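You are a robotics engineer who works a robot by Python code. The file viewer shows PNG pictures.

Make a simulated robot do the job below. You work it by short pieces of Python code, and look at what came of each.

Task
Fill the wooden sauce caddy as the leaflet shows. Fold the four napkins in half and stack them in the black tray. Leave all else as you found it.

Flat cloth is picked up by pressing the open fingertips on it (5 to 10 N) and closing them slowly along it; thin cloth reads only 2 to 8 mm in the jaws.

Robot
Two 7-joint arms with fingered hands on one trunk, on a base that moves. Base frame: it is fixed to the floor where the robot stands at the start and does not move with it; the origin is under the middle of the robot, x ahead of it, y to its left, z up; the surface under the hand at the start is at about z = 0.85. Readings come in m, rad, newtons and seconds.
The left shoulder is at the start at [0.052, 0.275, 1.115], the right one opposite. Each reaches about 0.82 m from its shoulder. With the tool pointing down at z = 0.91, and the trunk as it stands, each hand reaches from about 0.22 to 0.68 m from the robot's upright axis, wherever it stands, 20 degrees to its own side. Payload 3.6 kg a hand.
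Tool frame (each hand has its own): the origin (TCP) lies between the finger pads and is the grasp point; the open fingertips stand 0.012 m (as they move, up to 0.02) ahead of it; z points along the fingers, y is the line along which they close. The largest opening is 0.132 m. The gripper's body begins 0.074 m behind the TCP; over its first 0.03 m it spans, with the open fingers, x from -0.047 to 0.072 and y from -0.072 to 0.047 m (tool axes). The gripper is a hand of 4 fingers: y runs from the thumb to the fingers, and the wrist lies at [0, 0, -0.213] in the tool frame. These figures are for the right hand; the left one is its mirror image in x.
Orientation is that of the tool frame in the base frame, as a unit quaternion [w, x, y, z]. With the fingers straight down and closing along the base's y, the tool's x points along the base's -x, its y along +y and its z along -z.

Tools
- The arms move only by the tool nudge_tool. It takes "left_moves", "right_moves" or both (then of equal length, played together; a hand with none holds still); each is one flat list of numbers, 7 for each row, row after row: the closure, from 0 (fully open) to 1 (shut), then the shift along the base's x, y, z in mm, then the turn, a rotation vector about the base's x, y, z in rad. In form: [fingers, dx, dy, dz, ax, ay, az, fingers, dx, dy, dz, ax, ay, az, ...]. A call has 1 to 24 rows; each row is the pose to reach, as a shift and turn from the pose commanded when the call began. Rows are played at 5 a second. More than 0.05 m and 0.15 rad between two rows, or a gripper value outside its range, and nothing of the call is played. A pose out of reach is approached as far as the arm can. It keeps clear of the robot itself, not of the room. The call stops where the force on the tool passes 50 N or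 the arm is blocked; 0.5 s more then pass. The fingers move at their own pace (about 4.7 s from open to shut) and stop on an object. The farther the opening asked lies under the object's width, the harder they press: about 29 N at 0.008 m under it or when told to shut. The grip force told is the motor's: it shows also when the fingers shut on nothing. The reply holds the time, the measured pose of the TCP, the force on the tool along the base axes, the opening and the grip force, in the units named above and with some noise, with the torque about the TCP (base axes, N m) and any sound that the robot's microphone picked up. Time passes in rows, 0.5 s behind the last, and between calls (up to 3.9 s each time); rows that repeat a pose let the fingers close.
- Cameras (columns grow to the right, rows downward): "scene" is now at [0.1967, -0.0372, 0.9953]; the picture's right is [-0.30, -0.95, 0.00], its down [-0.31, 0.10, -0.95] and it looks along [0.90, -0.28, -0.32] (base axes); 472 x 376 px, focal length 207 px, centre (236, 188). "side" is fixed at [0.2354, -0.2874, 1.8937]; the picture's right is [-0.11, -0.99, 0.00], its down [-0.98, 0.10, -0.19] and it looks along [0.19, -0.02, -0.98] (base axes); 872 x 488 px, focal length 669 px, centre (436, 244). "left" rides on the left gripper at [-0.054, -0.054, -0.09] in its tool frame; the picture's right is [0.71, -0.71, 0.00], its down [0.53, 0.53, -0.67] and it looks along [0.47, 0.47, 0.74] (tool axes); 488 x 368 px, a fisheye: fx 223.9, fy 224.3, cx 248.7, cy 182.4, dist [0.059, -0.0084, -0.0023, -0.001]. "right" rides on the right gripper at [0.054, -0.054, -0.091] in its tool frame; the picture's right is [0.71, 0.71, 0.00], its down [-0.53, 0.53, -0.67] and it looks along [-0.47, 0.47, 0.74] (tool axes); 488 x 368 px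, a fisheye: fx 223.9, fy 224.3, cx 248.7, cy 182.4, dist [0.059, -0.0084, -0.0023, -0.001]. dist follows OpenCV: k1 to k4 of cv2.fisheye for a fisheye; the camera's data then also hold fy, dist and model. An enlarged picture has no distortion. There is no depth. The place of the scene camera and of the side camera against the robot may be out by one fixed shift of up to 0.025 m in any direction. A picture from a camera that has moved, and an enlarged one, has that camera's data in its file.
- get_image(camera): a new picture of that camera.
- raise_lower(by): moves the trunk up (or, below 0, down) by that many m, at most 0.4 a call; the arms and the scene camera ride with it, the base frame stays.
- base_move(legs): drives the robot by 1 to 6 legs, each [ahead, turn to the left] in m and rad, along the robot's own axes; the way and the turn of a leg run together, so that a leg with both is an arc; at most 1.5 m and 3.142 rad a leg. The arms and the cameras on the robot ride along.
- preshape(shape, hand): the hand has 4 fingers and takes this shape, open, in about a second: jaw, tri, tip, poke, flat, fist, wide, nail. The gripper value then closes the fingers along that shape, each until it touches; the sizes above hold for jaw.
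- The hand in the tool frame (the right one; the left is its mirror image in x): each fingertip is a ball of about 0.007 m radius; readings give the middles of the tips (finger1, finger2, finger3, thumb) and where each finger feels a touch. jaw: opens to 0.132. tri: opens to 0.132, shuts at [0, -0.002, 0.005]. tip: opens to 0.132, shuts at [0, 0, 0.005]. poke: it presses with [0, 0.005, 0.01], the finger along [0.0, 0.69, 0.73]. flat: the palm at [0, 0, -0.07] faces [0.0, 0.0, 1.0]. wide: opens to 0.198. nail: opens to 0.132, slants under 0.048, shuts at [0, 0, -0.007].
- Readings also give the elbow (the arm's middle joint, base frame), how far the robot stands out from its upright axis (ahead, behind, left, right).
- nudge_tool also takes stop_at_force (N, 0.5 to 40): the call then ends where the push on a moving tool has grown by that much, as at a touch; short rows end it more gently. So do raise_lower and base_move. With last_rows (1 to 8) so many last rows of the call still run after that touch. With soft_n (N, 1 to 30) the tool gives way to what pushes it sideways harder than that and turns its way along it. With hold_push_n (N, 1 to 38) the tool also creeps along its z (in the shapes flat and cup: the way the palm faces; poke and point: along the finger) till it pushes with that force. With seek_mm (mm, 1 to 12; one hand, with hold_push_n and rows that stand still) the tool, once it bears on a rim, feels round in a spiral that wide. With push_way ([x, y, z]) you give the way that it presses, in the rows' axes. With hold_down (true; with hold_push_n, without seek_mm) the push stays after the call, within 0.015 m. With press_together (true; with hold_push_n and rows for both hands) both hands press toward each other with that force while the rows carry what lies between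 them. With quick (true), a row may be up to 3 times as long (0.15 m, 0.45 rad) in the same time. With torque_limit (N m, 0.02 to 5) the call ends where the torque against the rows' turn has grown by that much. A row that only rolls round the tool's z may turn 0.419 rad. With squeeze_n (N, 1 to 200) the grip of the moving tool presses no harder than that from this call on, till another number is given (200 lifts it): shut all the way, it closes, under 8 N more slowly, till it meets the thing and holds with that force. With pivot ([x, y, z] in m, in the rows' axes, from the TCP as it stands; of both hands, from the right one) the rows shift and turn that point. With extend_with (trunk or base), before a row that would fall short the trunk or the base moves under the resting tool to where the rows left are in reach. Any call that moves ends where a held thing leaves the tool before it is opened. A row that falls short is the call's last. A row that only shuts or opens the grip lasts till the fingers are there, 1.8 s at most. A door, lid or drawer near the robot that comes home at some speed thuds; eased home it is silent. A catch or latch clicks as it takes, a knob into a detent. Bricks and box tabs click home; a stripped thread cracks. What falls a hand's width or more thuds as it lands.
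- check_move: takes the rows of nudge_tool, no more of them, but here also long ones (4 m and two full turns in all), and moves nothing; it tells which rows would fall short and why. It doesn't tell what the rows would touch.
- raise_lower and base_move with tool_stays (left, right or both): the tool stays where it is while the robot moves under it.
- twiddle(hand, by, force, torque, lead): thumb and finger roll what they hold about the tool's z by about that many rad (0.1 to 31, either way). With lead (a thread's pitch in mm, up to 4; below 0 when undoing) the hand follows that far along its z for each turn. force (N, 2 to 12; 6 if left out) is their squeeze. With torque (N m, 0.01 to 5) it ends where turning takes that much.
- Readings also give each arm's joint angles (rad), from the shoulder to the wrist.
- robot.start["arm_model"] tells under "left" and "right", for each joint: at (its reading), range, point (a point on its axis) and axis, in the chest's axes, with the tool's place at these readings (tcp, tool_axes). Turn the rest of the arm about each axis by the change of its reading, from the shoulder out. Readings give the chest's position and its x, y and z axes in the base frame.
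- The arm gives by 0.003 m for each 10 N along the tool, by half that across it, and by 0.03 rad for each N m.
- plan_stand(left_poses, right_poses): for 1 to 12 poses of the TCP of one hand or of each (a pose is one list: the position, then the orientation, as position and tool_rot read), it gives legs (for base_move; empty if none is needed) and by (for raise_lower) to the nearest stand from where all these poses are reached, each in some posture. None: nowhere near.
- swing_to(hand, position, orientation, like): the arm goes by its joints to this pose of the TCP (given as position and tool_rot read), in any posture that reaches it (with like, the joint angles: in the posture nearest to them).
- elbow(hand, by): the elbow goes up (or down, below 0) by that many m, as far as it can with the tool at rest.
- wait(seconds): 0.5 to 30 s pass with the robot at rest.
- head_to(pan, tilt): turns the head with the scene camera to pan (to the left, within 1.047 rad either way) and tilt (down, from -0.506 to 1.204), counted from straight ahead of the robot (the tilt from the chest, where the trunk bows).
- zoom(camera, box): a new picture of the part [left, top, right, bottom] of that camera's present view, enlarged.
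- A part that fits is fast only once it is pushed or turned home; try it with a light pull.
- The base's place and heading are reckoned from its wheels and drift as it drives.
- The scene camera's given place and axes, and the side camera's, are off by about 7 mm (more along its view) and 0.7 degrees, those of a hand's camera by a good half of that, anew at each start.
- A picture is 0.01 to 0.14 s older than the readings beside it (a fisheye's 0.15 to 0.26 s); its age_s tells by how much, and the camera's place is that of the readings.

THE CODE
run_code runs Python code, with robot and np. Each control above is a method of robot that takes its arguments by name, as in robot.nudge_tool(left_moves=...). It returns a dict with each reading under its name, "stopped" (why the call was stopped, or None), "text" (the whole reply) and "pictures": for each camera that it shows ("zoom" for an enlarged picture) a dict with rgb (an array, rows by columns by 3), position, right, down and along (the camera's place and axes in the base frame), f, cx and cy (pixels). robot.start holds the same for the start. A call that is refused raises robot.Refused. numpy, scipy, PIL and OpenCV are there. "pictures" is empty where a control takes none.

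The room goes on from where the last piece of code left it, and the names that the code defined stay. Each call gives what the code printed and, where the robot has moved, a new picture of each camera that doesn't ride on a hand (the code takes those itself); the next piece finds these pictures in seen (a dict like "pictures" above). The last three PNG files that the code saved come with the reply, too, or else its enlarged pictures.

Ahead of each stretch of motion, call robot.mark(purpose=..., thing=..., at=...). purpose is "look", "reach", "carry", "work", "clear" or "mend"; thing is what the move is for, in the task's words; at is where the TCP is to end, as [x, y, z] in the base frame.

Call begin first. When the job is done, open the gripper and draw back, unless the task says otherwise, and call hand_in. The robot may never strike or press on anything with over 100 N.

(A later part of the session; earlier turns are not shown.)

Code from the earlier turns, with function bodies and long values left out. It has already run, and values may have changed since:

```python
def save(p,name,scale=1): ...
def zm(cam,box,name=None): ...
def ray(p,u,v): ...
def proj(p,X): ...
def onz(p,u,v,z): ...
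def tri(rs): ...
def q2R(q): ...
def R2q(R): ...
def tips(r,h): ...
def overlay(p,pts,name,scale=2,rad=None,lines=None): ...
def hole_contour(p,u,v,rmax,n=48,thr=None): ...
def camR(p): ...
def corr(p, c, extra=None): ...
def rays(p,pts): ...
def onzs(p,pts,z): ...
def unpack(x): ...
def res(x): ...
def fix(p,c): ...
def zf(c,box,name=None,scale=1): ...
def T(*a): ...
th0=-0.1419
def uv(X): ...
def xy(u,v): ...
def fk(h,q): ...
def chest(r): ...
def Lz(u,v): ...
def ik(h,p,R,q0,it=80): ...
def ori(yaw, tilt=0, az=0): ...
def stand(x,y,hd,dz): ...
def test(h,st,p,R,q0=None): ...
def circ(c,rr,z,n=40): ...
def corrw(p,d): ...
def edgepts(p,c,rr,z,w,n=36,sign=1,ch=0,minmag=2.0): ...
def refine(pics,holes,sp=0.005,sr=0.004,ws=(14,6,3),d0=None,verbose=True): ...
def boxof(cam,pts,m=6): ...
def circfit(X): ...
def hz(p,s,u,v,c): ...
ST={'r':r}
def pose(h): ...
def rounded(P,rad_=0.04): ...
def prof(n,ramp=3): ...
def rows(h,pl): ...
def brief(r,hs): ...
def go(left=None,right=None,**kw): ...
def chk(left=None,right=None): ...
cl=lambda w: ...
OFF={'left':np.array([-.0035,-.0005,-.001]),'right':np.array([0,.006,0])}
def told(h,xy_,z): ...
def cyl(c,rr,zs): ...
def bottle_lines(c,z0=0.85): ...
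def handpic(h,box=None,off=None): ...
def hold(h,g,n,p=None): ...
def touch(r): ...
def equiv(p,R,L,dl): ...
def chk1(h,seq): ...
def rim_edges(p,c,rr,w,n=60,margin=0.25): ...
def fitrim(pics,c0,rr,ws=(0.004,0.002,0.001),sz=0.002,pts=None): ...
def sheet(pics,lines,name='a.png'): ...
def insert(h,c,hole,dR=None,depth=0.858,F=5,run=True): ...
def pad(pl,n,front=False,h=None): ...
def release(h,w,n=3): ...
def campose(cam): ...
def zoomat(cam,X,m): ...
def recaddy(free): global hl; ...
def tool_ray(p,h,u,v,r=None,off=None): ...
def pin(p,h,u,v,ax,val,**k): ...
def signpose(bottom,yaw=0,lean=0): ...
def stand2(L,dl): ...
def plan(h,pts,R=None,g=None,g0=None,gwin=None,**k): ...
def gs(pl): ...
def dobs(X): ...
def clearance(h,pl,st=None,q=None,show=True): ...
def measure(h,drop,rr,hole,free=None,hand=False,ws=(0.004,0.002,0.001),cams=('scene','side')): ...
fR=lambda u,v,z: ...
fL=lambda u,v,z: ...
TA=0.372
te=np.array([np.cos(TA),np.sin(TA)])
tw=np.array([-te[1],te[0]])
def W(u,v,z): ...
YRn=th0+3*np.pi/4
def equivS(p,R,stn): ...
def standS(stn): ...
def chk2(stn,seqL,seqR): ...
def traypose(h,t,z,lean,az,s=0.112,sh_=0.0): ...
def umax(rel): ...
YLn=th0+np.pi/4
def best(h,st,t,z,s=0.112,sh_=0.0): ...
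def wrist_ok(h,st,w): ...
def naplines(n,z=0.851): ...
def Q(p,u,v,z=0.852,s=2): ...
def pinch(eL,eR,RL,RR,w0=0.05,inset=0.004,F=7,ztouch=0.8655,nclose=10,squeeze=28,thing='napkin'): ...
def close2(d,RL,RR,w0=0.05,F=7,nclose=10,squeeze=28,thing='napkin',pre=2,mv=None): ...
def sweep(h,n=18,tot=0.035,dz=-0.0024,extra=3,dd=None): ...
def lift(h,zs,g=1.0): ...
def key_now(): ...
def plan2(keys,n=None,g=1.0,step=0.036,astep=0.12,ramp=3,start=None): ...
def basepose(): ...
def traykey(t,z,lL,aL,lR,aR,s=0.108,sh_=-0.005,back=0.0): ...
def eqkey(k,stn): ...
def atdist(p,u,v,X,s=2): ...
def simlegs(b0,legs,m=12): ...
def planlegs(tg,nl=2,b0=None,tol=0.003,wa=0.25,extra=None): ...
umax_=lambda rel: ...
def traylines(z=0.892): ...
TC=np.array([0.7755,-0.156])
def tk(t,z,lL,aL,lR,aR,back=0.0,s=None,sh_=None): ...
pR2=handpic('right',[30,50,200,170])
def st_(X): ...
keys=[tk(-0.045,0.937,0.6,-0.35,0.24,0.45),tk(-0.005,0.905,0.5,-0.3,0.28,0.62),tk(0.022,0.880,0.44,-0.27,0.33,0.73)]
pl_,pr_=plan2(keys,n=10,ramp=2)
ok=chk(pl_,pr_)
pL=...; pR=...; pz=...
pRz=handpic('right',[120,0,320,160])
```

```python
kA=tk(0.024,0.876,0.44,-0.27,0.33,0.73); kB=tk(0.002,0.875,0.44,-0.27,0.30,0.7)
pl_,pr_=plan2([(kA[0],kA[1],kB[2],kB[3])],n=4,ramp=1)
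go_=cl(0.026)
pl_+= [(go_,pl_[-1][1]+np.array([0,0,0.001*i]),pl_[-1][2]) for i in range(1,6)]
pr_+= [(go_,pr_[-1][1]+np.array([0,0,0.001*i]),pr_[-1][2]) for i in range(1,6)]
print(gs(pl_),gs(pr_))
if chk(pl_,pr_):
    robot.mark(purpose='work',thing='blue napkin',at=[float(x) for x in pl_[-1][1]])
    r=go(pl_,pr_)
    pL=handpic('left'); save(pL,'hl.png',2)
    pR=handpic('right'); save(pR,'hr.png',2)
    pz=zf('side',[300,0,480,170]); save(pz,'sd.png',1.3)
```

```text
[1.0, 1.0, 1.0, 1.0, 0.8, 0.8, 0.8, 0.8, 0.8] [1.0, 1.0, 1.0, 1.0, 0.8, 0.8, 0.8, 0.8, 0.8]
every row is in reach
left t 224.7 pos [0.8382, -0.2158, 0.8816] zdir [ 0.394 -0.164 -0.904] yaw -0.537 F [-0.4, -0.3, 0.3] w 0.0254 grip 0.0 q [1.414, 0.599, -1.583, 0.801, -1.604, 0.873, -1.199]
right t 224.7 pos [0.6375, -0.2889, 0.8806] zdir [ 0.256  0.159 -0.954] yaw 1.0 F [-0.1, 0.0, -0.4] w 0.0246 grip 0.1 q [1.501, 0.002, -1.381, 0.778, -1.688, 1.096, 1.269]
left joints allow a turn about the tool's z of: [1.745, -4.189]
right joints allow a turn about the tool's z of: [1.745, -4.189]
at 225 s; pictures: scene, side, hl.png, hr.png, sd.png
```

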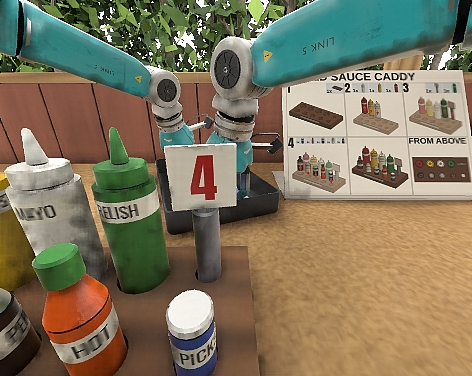

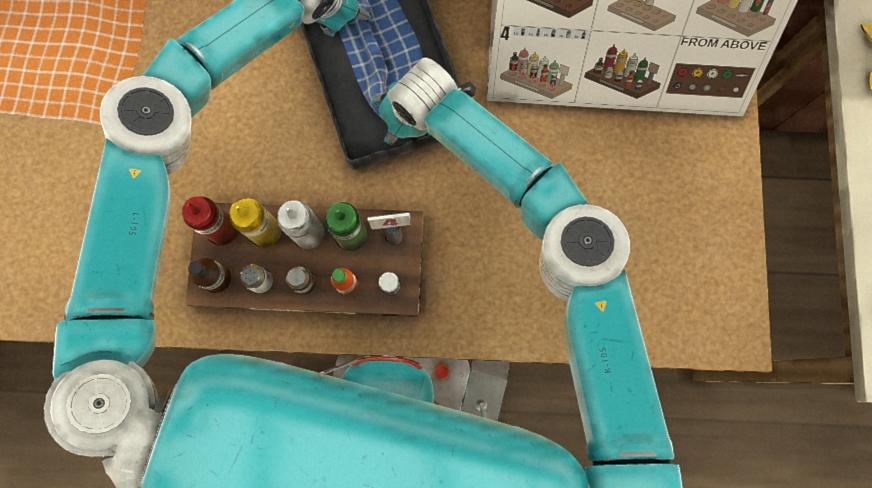

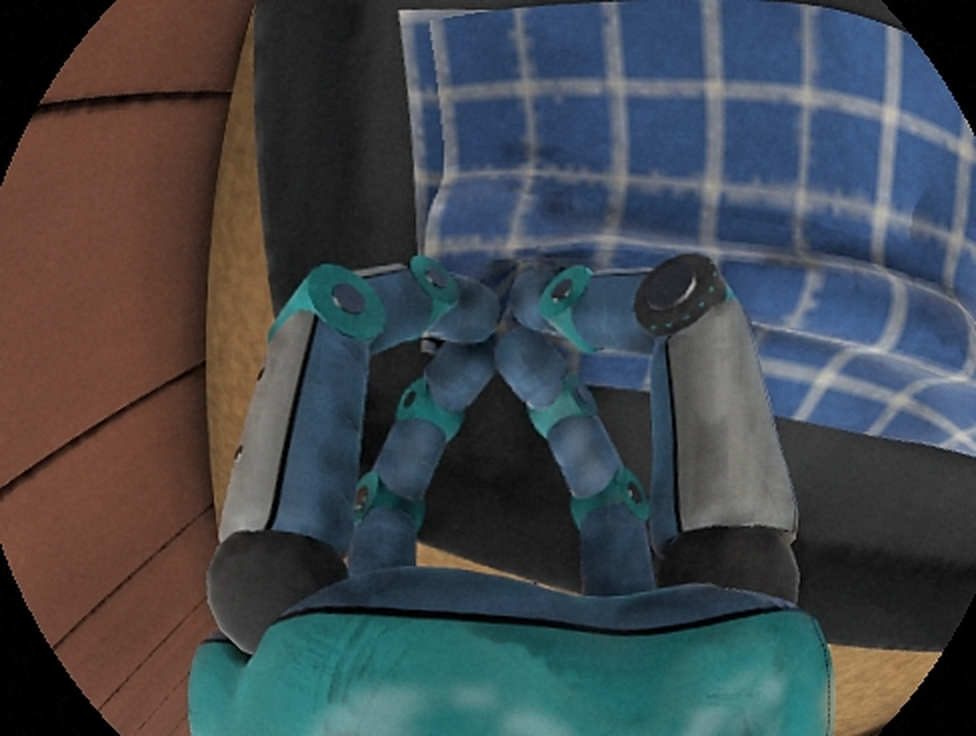

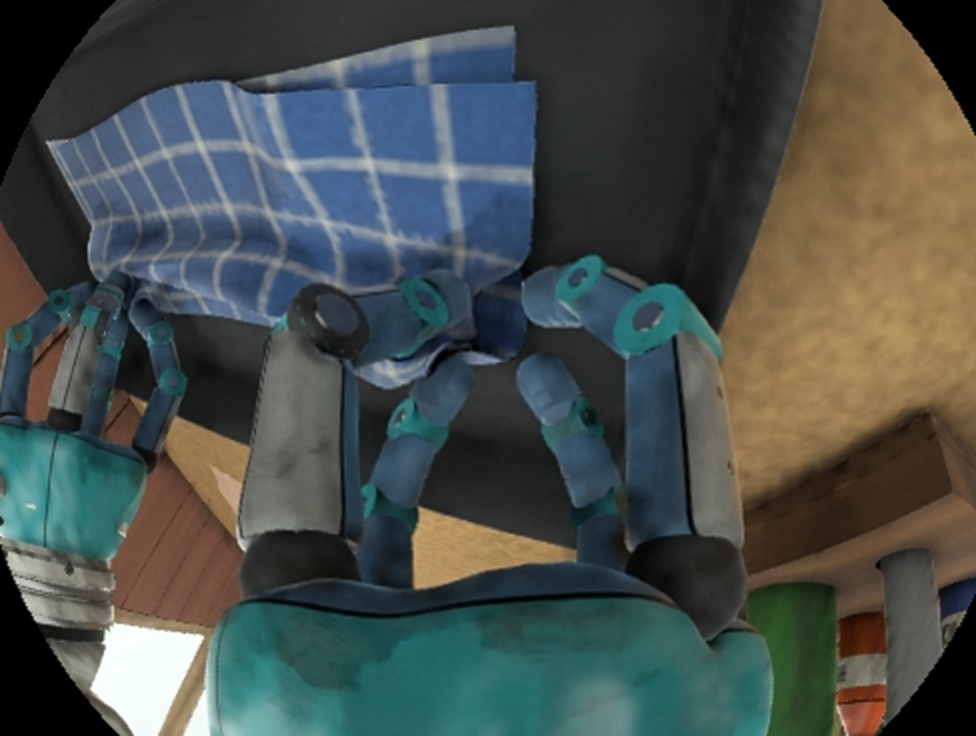

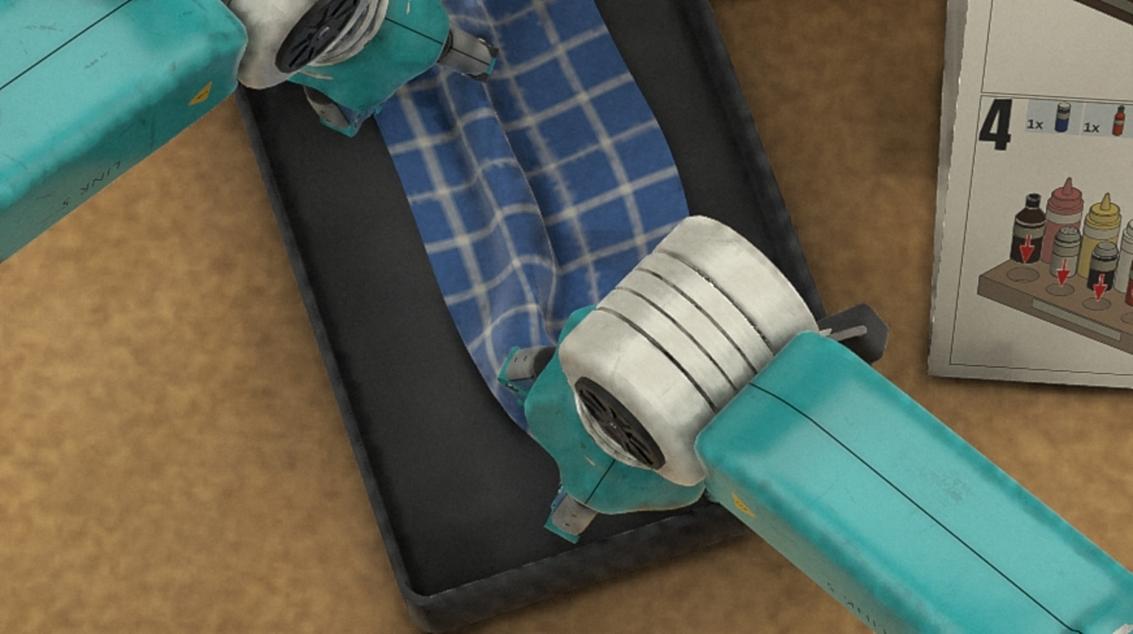

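```python
print(r['left_fingertips'],r['right_fingertips'])
pL=handpic('left'); save(pL,'hl.png',2)
pR=handpic('right'); save(pR,'hr.png',2)
```

```text
[[-0.0135, -0.0001, 0.0021], [0.0003, 0.0127, 0.0022], [0.0123, -0.0003, 0.0023], [0.0001, -0.0159, 0.0031]] [[0.0195, 0.0, 0.0046], [0.0, 0.0194, 0.0053], [-0.0192, -0.0003, 0.0042], [-0.0005, -0.0191, 0.0052]]
at 225 s; pictures: hl.png, hr.png
```

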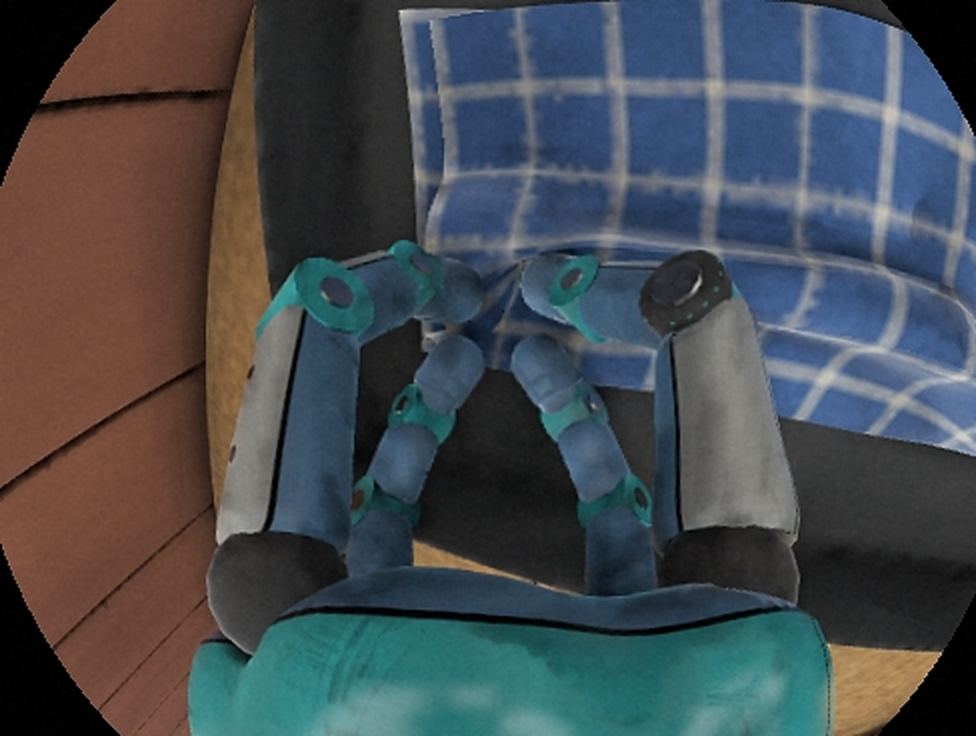

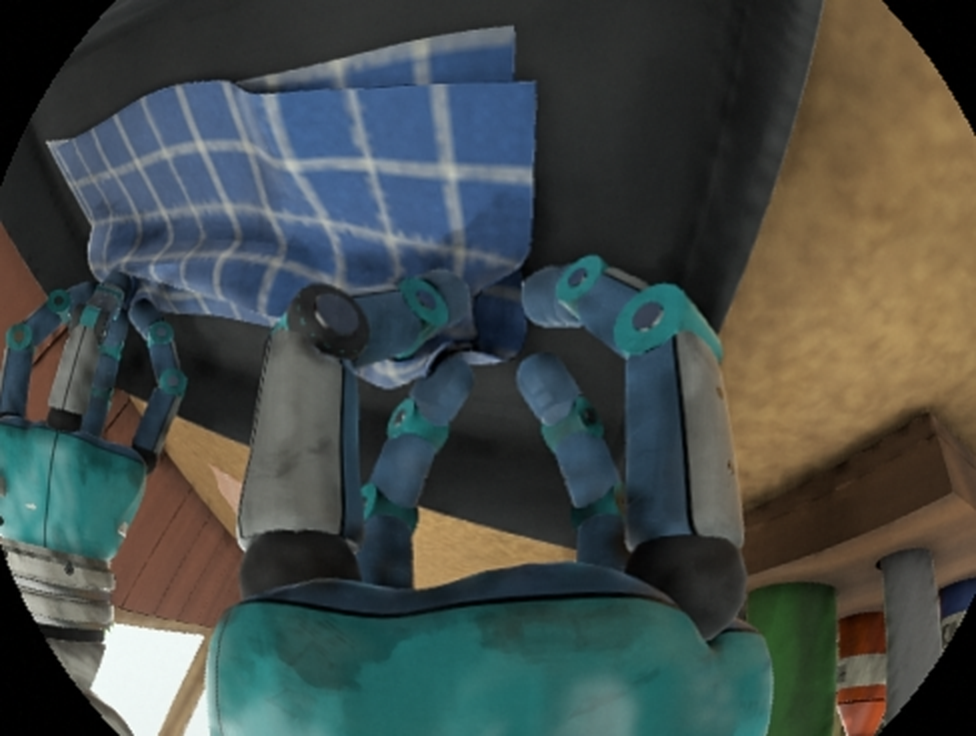

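```python
def mix(kL,kR): return (kL[0],kL[1],kR[2],kR[3])
keys=[mix(tk(0.040,0.880,0.42,-0.26,0.33,0.73),tk(0.025,0.879,0.42,-0.26,0.33,0.73)),
      mix(tk(0.052,0.888,0.40,-0.26,0.36,0.78),tk(0.043,0.886,0.40,-0.26,0.36,0.78)),
      mix(tk(0.056,0.93,0.40,-0.26,0.36,0.78),tk(0.05,0.93,0.40,-0.26,0.37,0.8)),
      tk(0.055,0.985,0.40,-0.26,0.37,0.8)]
pl_,pr_=plan2(keys,n=12,ramp=3,g=cl(0.026))
print(gs(pl_),gs(pr_)); print(clearance('left',pl_,show=False)[1],clearance('right',pr_,show=False)[1])
if chk(pl_,pr_):
    robot.mark(purpose='clear',thing='blue napkin',at=[float(x) for x in pl_[-1][1]])
    r=go(pl_,pr_)
    pL=handpic('left'); save(pL,'hl.png',2)
    pR=handpic('right'); save(pR,'hr.png',2)
    pz=zf('side',[300,0,480,170]); save(pz,'sd.png',1.3)
```

```text
[0.8, 0.8, 0.8, 0.8, 0.8, 0.8, 0.8, 0.8, 0.8, 0.8, 0.8, 0.8] [0.8, 0.8, 0.8, 0.8, 0.8, 0.8, 0.8, 0.8, 0.8, 0.8, 0.8, 0.8]
[0.2189 0.2738 0.3132 0.0804] [0.0803 0.086  0.1583 0.06  ]
every row is in reach
left t 227.8 pos [0.8312, -0.1846, 0.9848] zdir [ 0.355 -0.148 -0.923] yaw -0.544 F [0.1, -0.1, 0.6] w 0.0264 grip 0.0 q [1.553, 0.796, -1.538, 1.004, -1.538, 1.068, -1.211]
right t 227.8 pos [0.6266, -0.2366, 0.9849] zdir [ 0.282  0.218 -0.934] yaw 0.984 F [0.1, 0.1, -0.7] w 0.0254 grip 0.2 q [1.669, 0.035, -1.286, 0.918, -1.632, 1.189, 1.421]
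left joints allow a turn about the tool's z of: [1.745, -4.189]
right joints allow a turn about the tool's z of: [1.571, -4.363]
at 228 s; pictures: scene, side, hl.png, hr.png, sd.png
```

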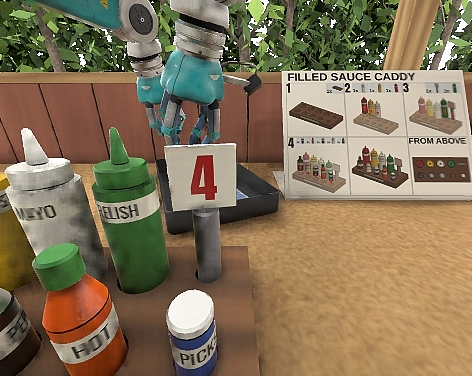

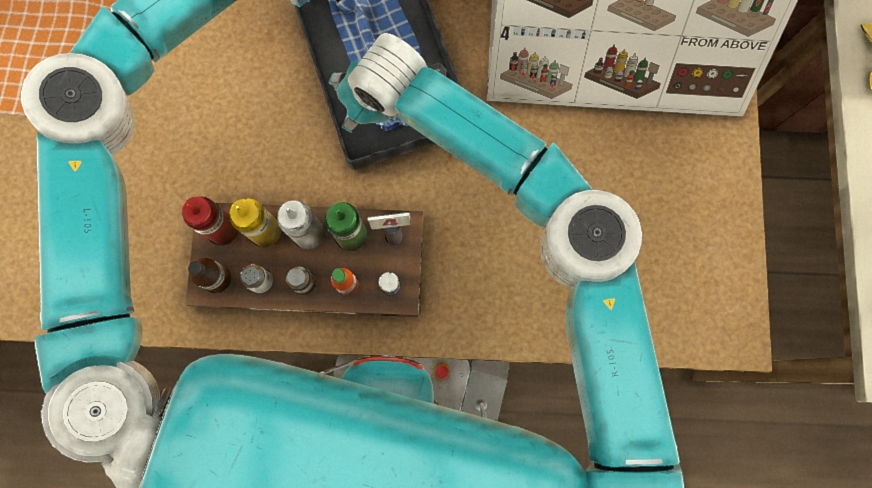

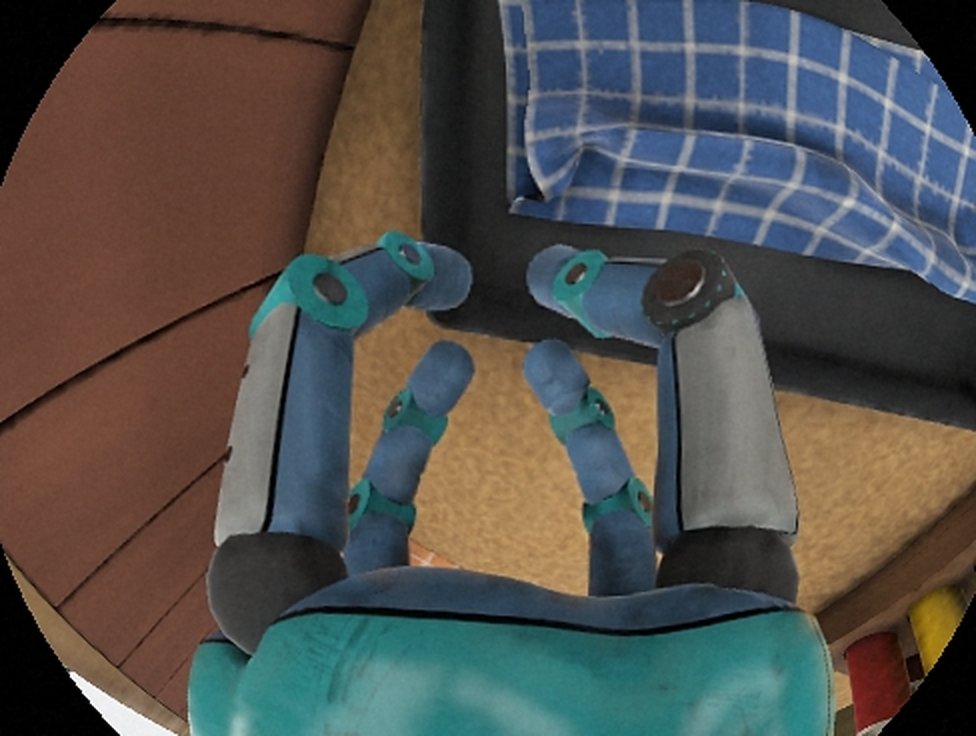

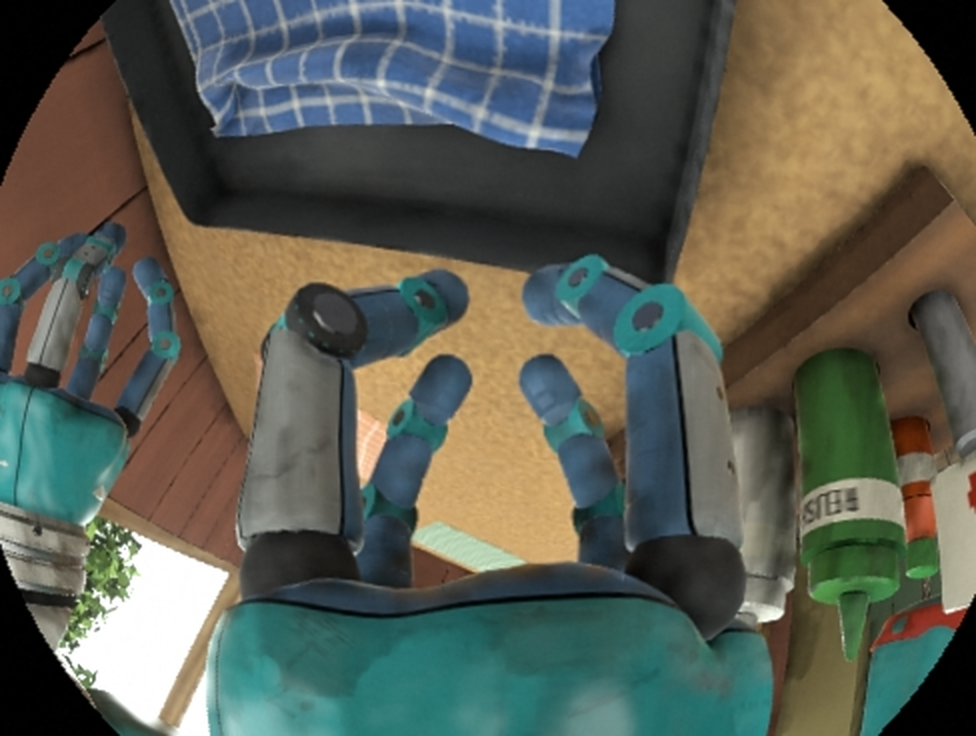

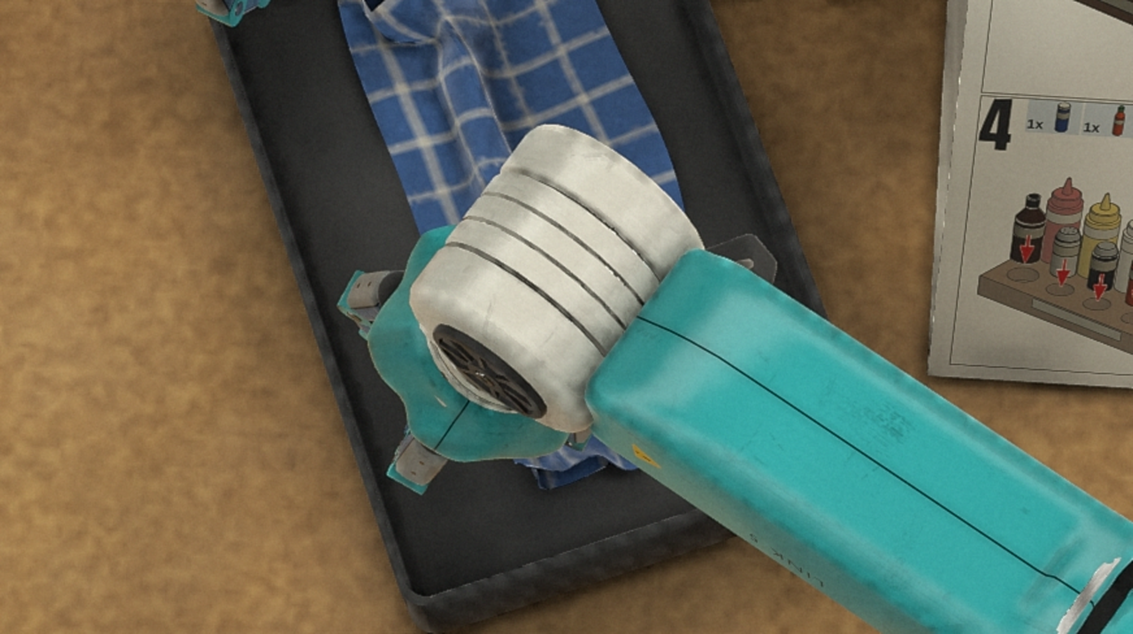

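```python
pL=handpic('left',[240,0,488,170]); save(pL,'hl.png',2)
pR=handpic('right',[70,0,330,110]); save(pR,'hr.png',2)
```

```text
at 228 s; pictures: hl.png, hr.png
```

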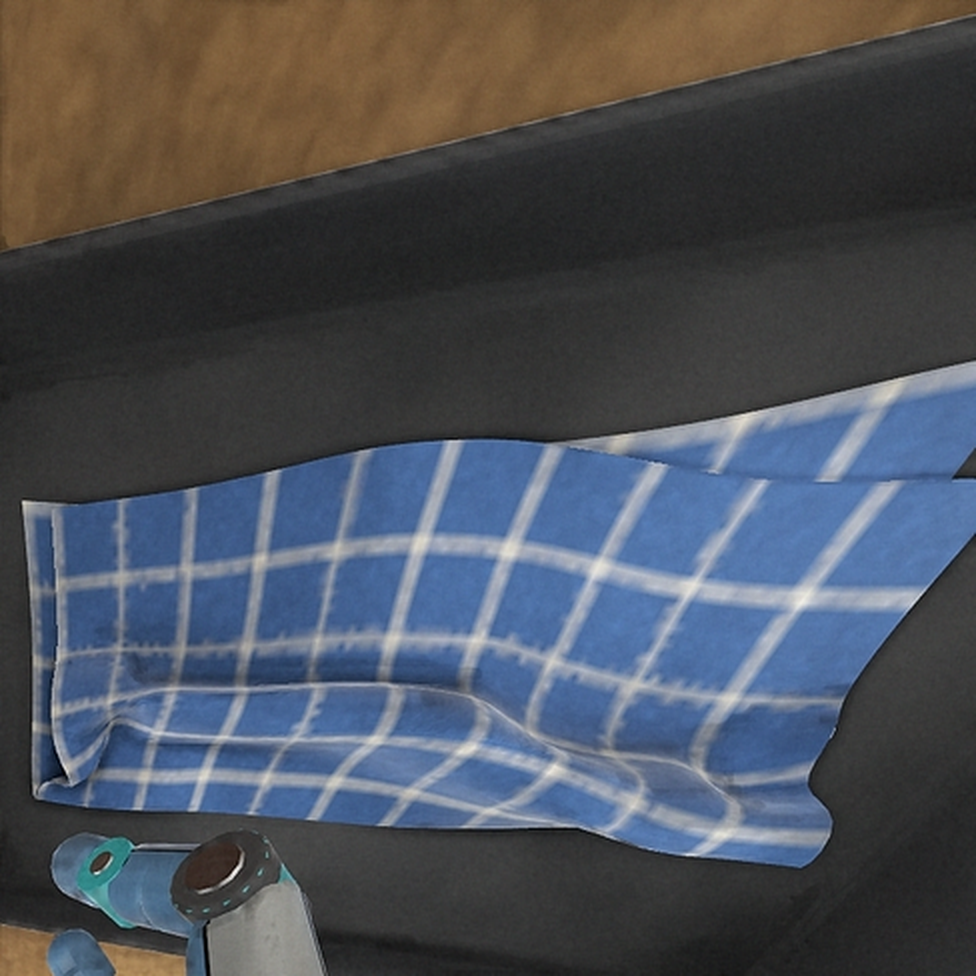

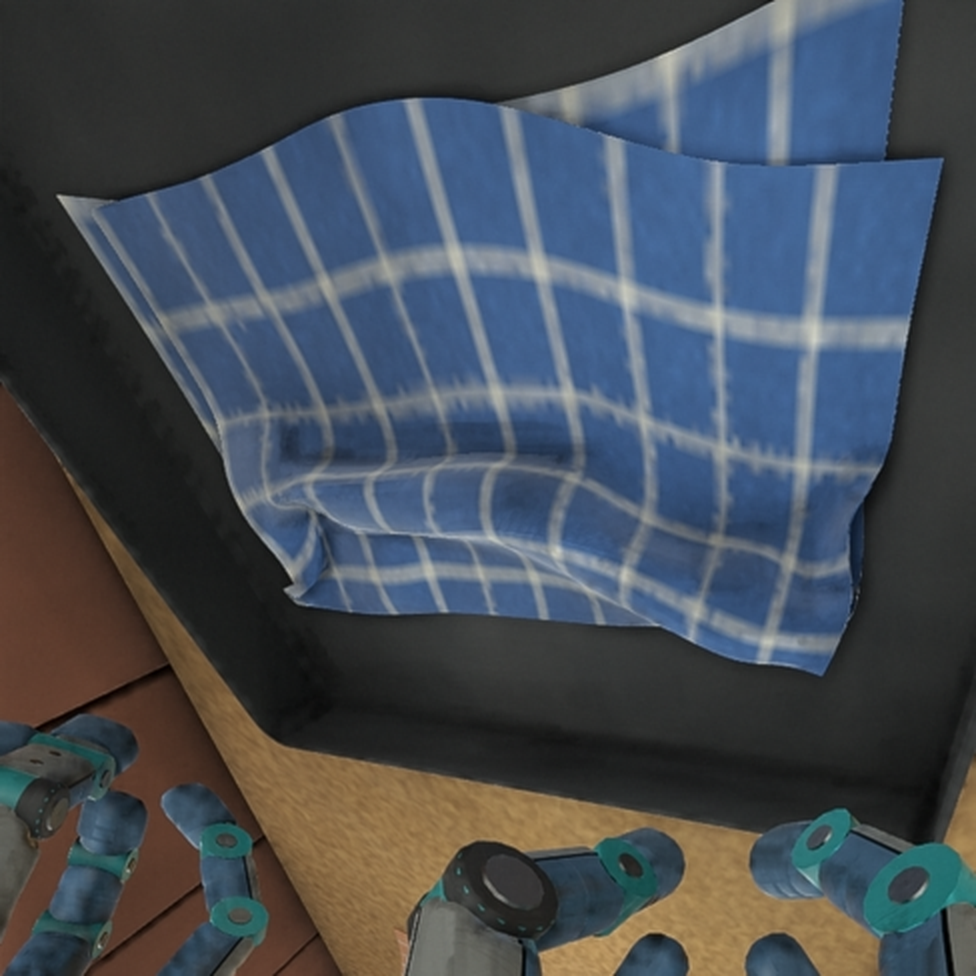

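```python
for nm,a,b in(('crest4',(320,686),(440,470)),('crest5',(393,686),(503,463)),('crest6',(483,705),(575,473)),('l4c5',(382,738),(488,540)),('l4c7',(552,768),(627,577)),('l4c9',(733,828),(772,632)),('near fold',(808,866),(823,675)),('far fold',(35,797),(286,592)),('far bottom',(22,500),(57,195)),('far top',(53,513),(95,207)),('l1c5',(426,546),(458,260)),('l1c9',(800,597),(815,332)),('hem c9',(888,481),(826,166))):
    X,e=T((pL,2,*a),(pR,2,*b)); print(nm,st_(X),round(X[2],4),e)
print('top near',st_(onz(pR,944/2,157/2,0.858)),'fold mid',st_(onz(pR,600/2,625/2,0.857)))
```

```text
crest4 [ 0.0232 -0.0026] 0.8645 [2.5 2.5]
crest5 [-0.0004 -0.0038] 0.8623 [1.9 1.9]
crest6 [-0.0277 -0.0005] 0.8649 [0. 0.]
l4c5 [0.0018 0.0127] 0.8777 [1.9 1.9]
l4c7 [-0.0478  0.0192] 0.8798 [2.2 2.2]
l4c9 [-0.0962  0.0311] 0.8832 [0.8 0.8]
near fold [-0.1137  0.0396] 0.8882 [1. 1.]
far fold [0.1327 0.0443] 0.8595 [0.1 0.1]
far bottom [ 0.1455 -0.0633] 0.8514 [2.9 2.9]
far top [ 0.133  -0.0598] 0.8503 [2.2 2.2]
l1c5 [ 0.0028 -0.0441] 0.8543 [1.9 1.9]
l1c9 [-0.0967 -0.0288] 0.8538 [1.9 1.9]
hem c9 [-0.097  -0.0528] 0.8551 [2. 2.]
top near [-0.1222 -0.0501] fold mid [-0.0216  0.0458]
at 228 s; pictures: none, as the robot has not moved
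```

```python
def tp(h,s,t,z,ln,az):
    c_=TC+te*s+tw*t
    return W(c_[0],c_[1],z)-OFF[h],ori((YLn if h=='left' else YRn)+TA-np.pi/2,ln,th0+az)
st=chest(ST['r']); print(ST['r']['time'],pose('left')[0],pose('right')[0])
for s,t in((0.07,0.027),(0.07,0.057),(0.04,0.027),(0.04,0.057)): print('L',s,t,best('left',st,t,0.87,s=s))
for s,t in((0.095,-0.028),(0.095,-0.056)): print('R',s,t,best('right',st,t,0.87,s=s))
kd=tp('left',0.062,0.028,0.874,0.28,-0.26)+tp('right',-0.095,-0.028,0.874,0.22,0.5)
km=tp('left',0.064,0.031,0.915,0.29,-0.26)+tp('right',-0.097,-0.024,0.92,0.23,0.52)
pl_,pr_=plan2([km,kd],n=9,g=1.0)
chk(pl_,pr_)
ke=tp('left',0.062,0.058,0.868,0.28,-0.26)+tp('right',-0.095,-0.056,0.868,0.22,0.5)
chk([(1,ke[0],ke[1])],[(1,ke[2],ke[3])])
print(clearance('left',pl_,show=False)[1],clearance('right',pr_,show=False)[1])
```

```text
227.8 [ 0.8312 -0.1846  0.9848] [ 0.6266 -0.2366  0.9849]
L 0.07 0.027 (0.28, -0.25)
L 0.07 0.057 (0.2, -0.2)
L 0.04 0.027 (0.16, -0.3)
L 0.04 0.057 (0.08, -0.2)
R 0.095 -0.028 (0.36, 0.5)
R 0.095 -0.056 (0.32, 0.35)
right hand would fall short: row 5, 6, 7, 8, 9 (row 5: the arm would meet the robot's body; short by 0.008 m and 0.017 rad; the last pose is in reach with the trunk moved by -0.15 m; with extend_with the robot looks for a place from which the rows are in reach)
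right hand would fall short: row 1 (row 1: the arm would meet the robot's body; short by 0.046 m and 0.035 rad; the last pose is in reach with the trunk moved by -0.1 m; with extend_with the robot looks for a place from which the rows are in reach)
[0.2182 0.2553 0.3041 0.0811] [0.1017 0.0925 0.1668 0.0688]
at 228 s; pictures: scene, side
```

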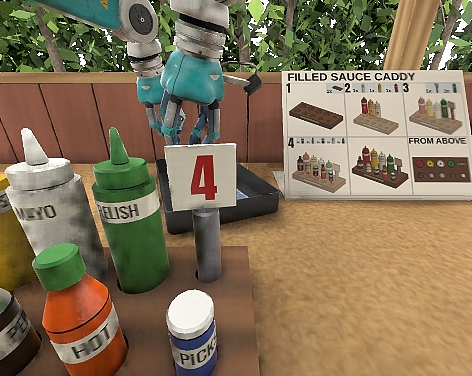

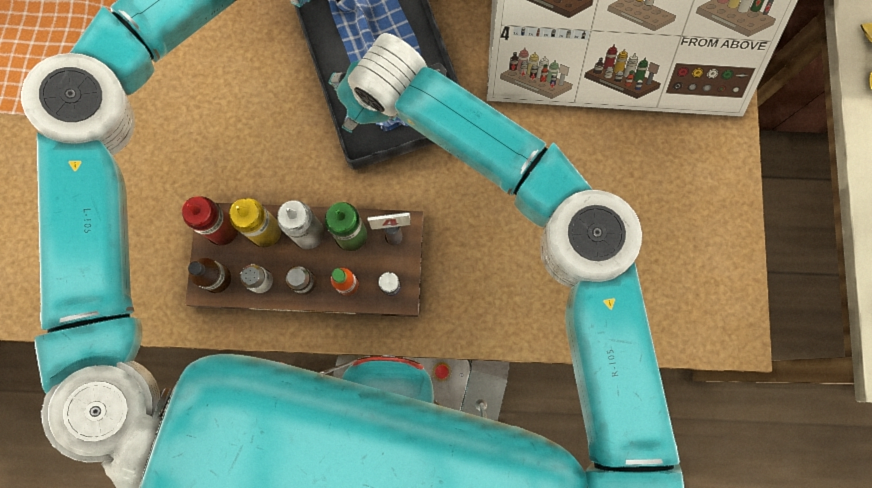

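```python
kd=tp('left',0.062,0.028,0.874,0.28,-0.26)+tp('right',-0.095,-0.028,0.874,0.38,0.48)
km=tp('left',0.064,0.031,0.915,0.29,-0.26)+tp('right',-0.097,-0.024,0.92,0.38,0.5)
pl_,pr_=plan2([km,kd],n=9,g=1.0)
ke=tp('left',0.062,0.058,0.868,0.28,-0.26)+tp('right',-0.095,-0.056,0.868,0.38,0.48)
ok=chk(pl_+[(1,ke[0],ke[1])],pr_+[(1,ke[2],ke[3])])
print(gs(pl_),clearance('left',pl_,show=False)[1],clearance('right',pr_,show=False)[1])
if ok:
    robot.mark(purpose='reach',thing='blue napkin',at=[float(x) for x in pl_[-1][1]])
    r=go(pl_,pr_,squeeze_n=8)
    print(r['left_fingertips'],r['right_fingertips'])
    pL=handpic('left'); save(pL,'hl.png',2)
    pR=handpic('right'); save(pR,'hr.png',2)
```

```text
every row is in reach
[1.0, 1.0, 1.0, 1.0, 1.0, 1.0, 1.0, 1.0, 1.0] [0.2182 0.2553 0.3041 0.0811] [0.101  0.0923 0.1659 0.0826]
left t 230.1 pos [0.8014, -0.2198, 0.8742] zdir [ 0.254 -0.113 -0.961] yaw -0.549 F [-0.2, 0.0, 0.3] w 0.0 grip 2.9 q [1.421, 0.583, -1.562, 0.819, -1.534, 1.028, -1.22]
right t 230.1 pos [0.6626, -0.3129, 0.874] zdir [ 0.349  0.133 -0.928] yaw 0.988 F [0.2, 0.1, -0.3] w 0.0 grip 2.8 q [1.485, 0.021, -1.414, 0.754, -1.749, 1.002, 1.251]
left joints allow a turn about the tool's z of: [1.745, -4.189]
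right joints allow a turn about the tool's z of: [1.745, -4.189]
[[-0.0072, 0.0004, 0.007], [0.0004, 0.0075, 0.0059], [0.0071, -0.0001, 0.0062], [-0.0003, -0.0066, 0.0059]] [[0.0066, 0.0001, 0.007], [0.0004, 0.0067, 0.0066], [-0.0078, -0.0005, 0.0061], [-0.0003, -0.0058, 0.0056]]
at 230 s; pictures: scene, side, hl.png, hr.png
```

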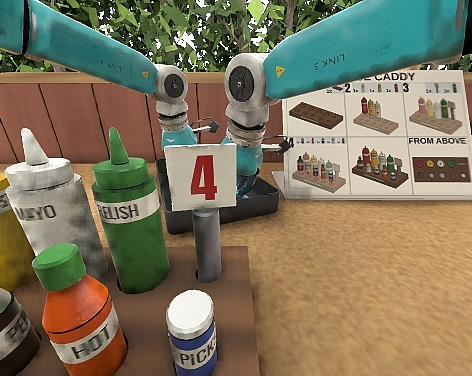

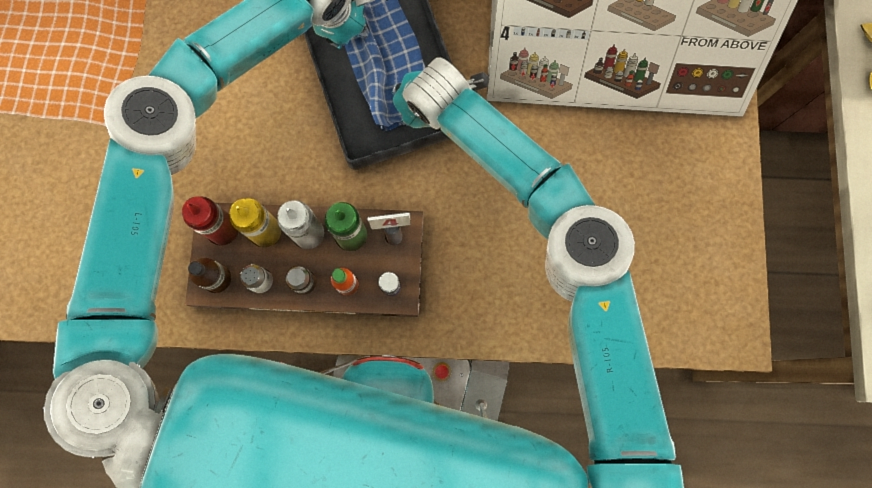

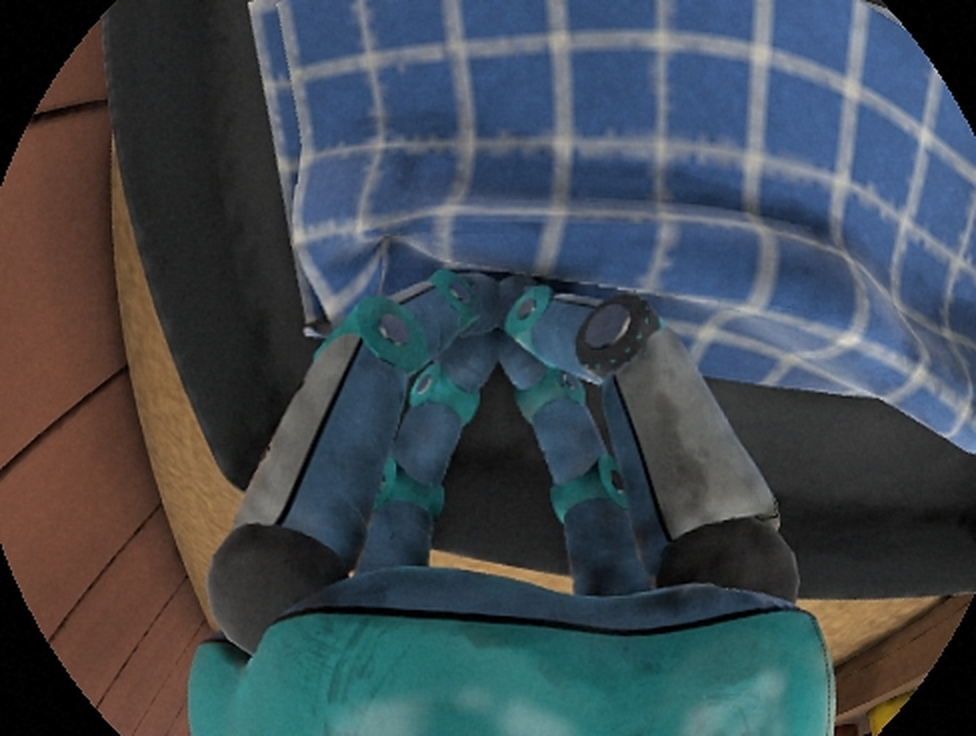

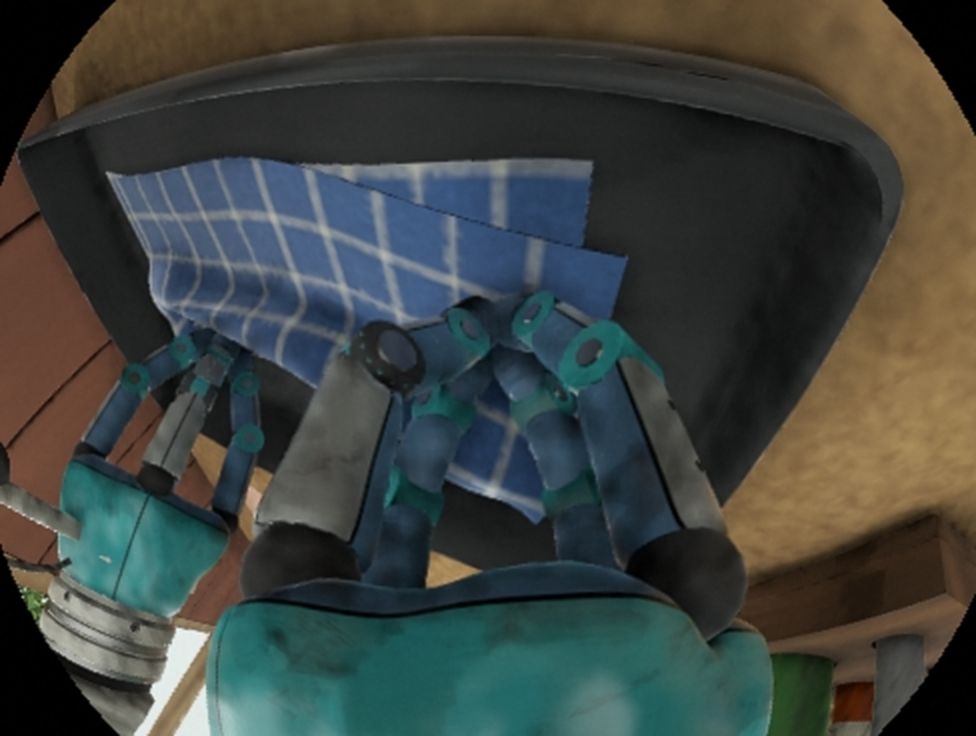

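```python
TW3=np.r_[W(*(TC+tw),0)-W(*TC,0)]; TE3=np.r_[W(*(TC+te),0)-W(*TC,0)]
def stroke(h,vec,n0=5,n=8,dz=-0.002,g=1.0):
    p0,R0=pose(h); p0=p0+[0,0,dz]
    return [(g,p0,R0)]*n0+[(g,p0+vec*f,R0) for f in prof(n,1)]
pl_=stroke('left',TW3*0.028); pr_=stroke('right',-TW3*0.027+TE3*0.005)
robot.mark(purpose='work',thing='blue napkin',at=[float(x) for x in pl_[-1][1]])
r=go(pl_,pr_,hold_push_n=3)
pL=handpic('left'); save(pL,'hl.png',2)
pR=handpic('right'); save(pR,'hr.png',2)
pz=zf('side',[300,0,480,170]); save(pz,'sd.png',1.3)
```

```text
left t 233.1 pos [0.7974, -0.195, 0.8663] zdir [ 0.255 -0.118 -0.96 ] yaw -0.55 F [-0.6, -2.0, 4.2] w 0.0 grip 8.3 q [1.396, 0.668, -1.573, 0.932, -1.555, 0.995, -1.189]
right t 233.1 pos [0.6758, -0.3356, 0.8678] zdir [ 0.353  0.132 -0.926] yaw 0.983 F [0.0, 1.8, 4.0] w 0.0 grip 8.1 q [1.47, 0.003, -1.393, 0.635, -1.716, 0.984, 1.133]
left joints allow a turn about the tool's z of: [1.745, -4.189]
right joints allow a turn about the tool's z of: [1.92, -4.014]
at 233 s; pictures: scene, side, hl.png, hr.png, sd.png
```

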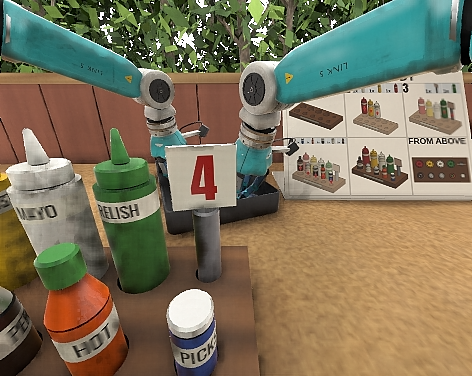

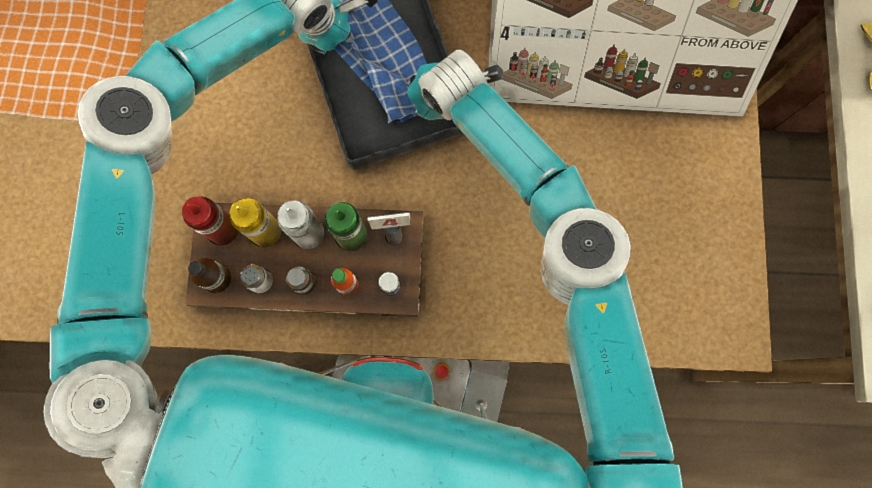

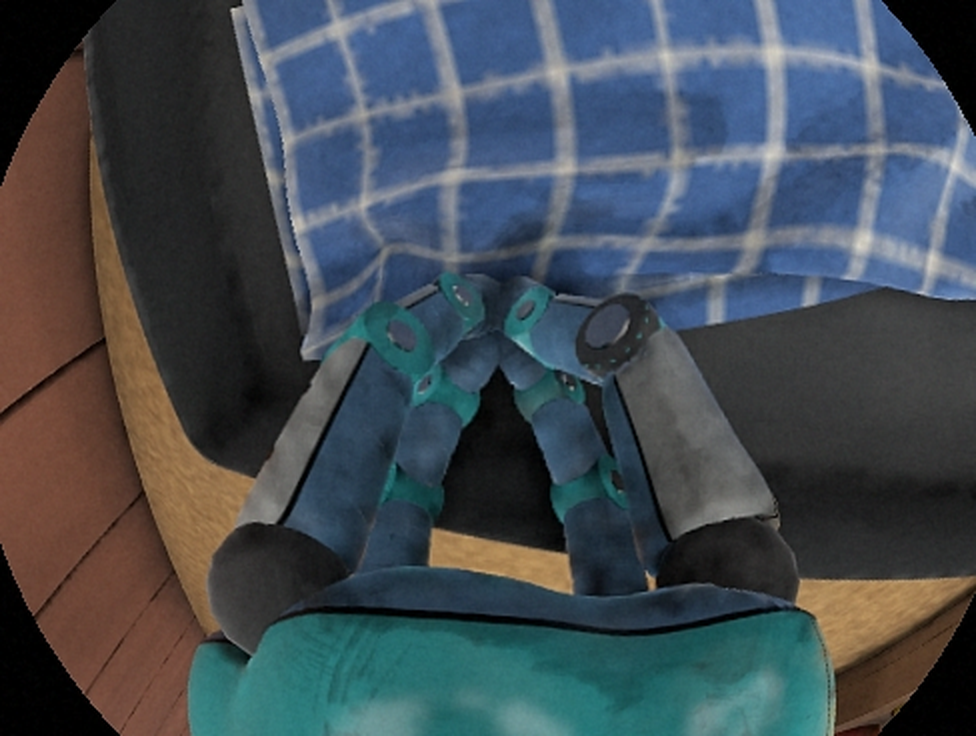

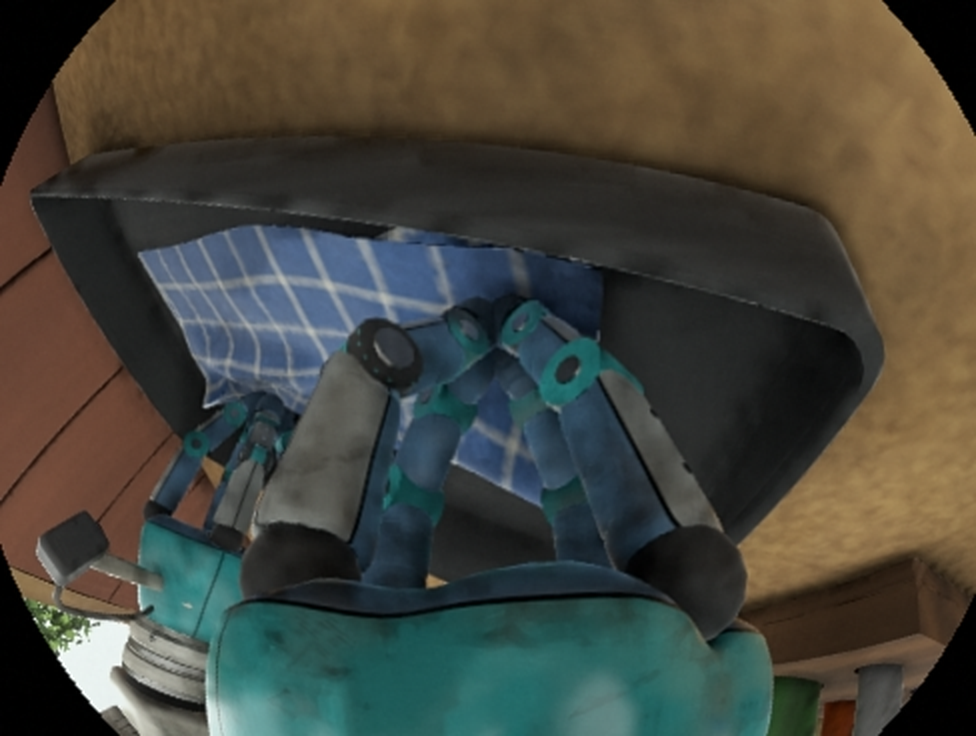

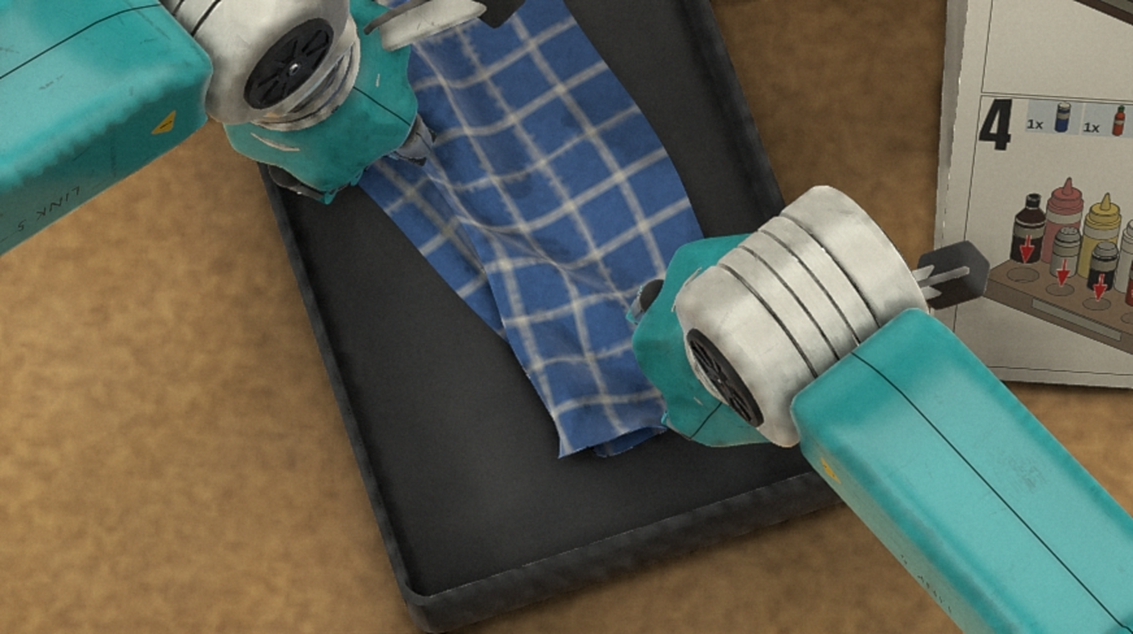

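```python
pL=handpic('left',[100,0,488,200]); save(pL,'hl.png',2)
pR=handpic('right',[60,90,320,280]); save(pR,'hr.png',2)
pz=zf('side',[340,20,470,140]); save(pz,'sd.png',1.3)
```

```text
at 233 s; pictures: hl.png, hr.png, sd.png
```

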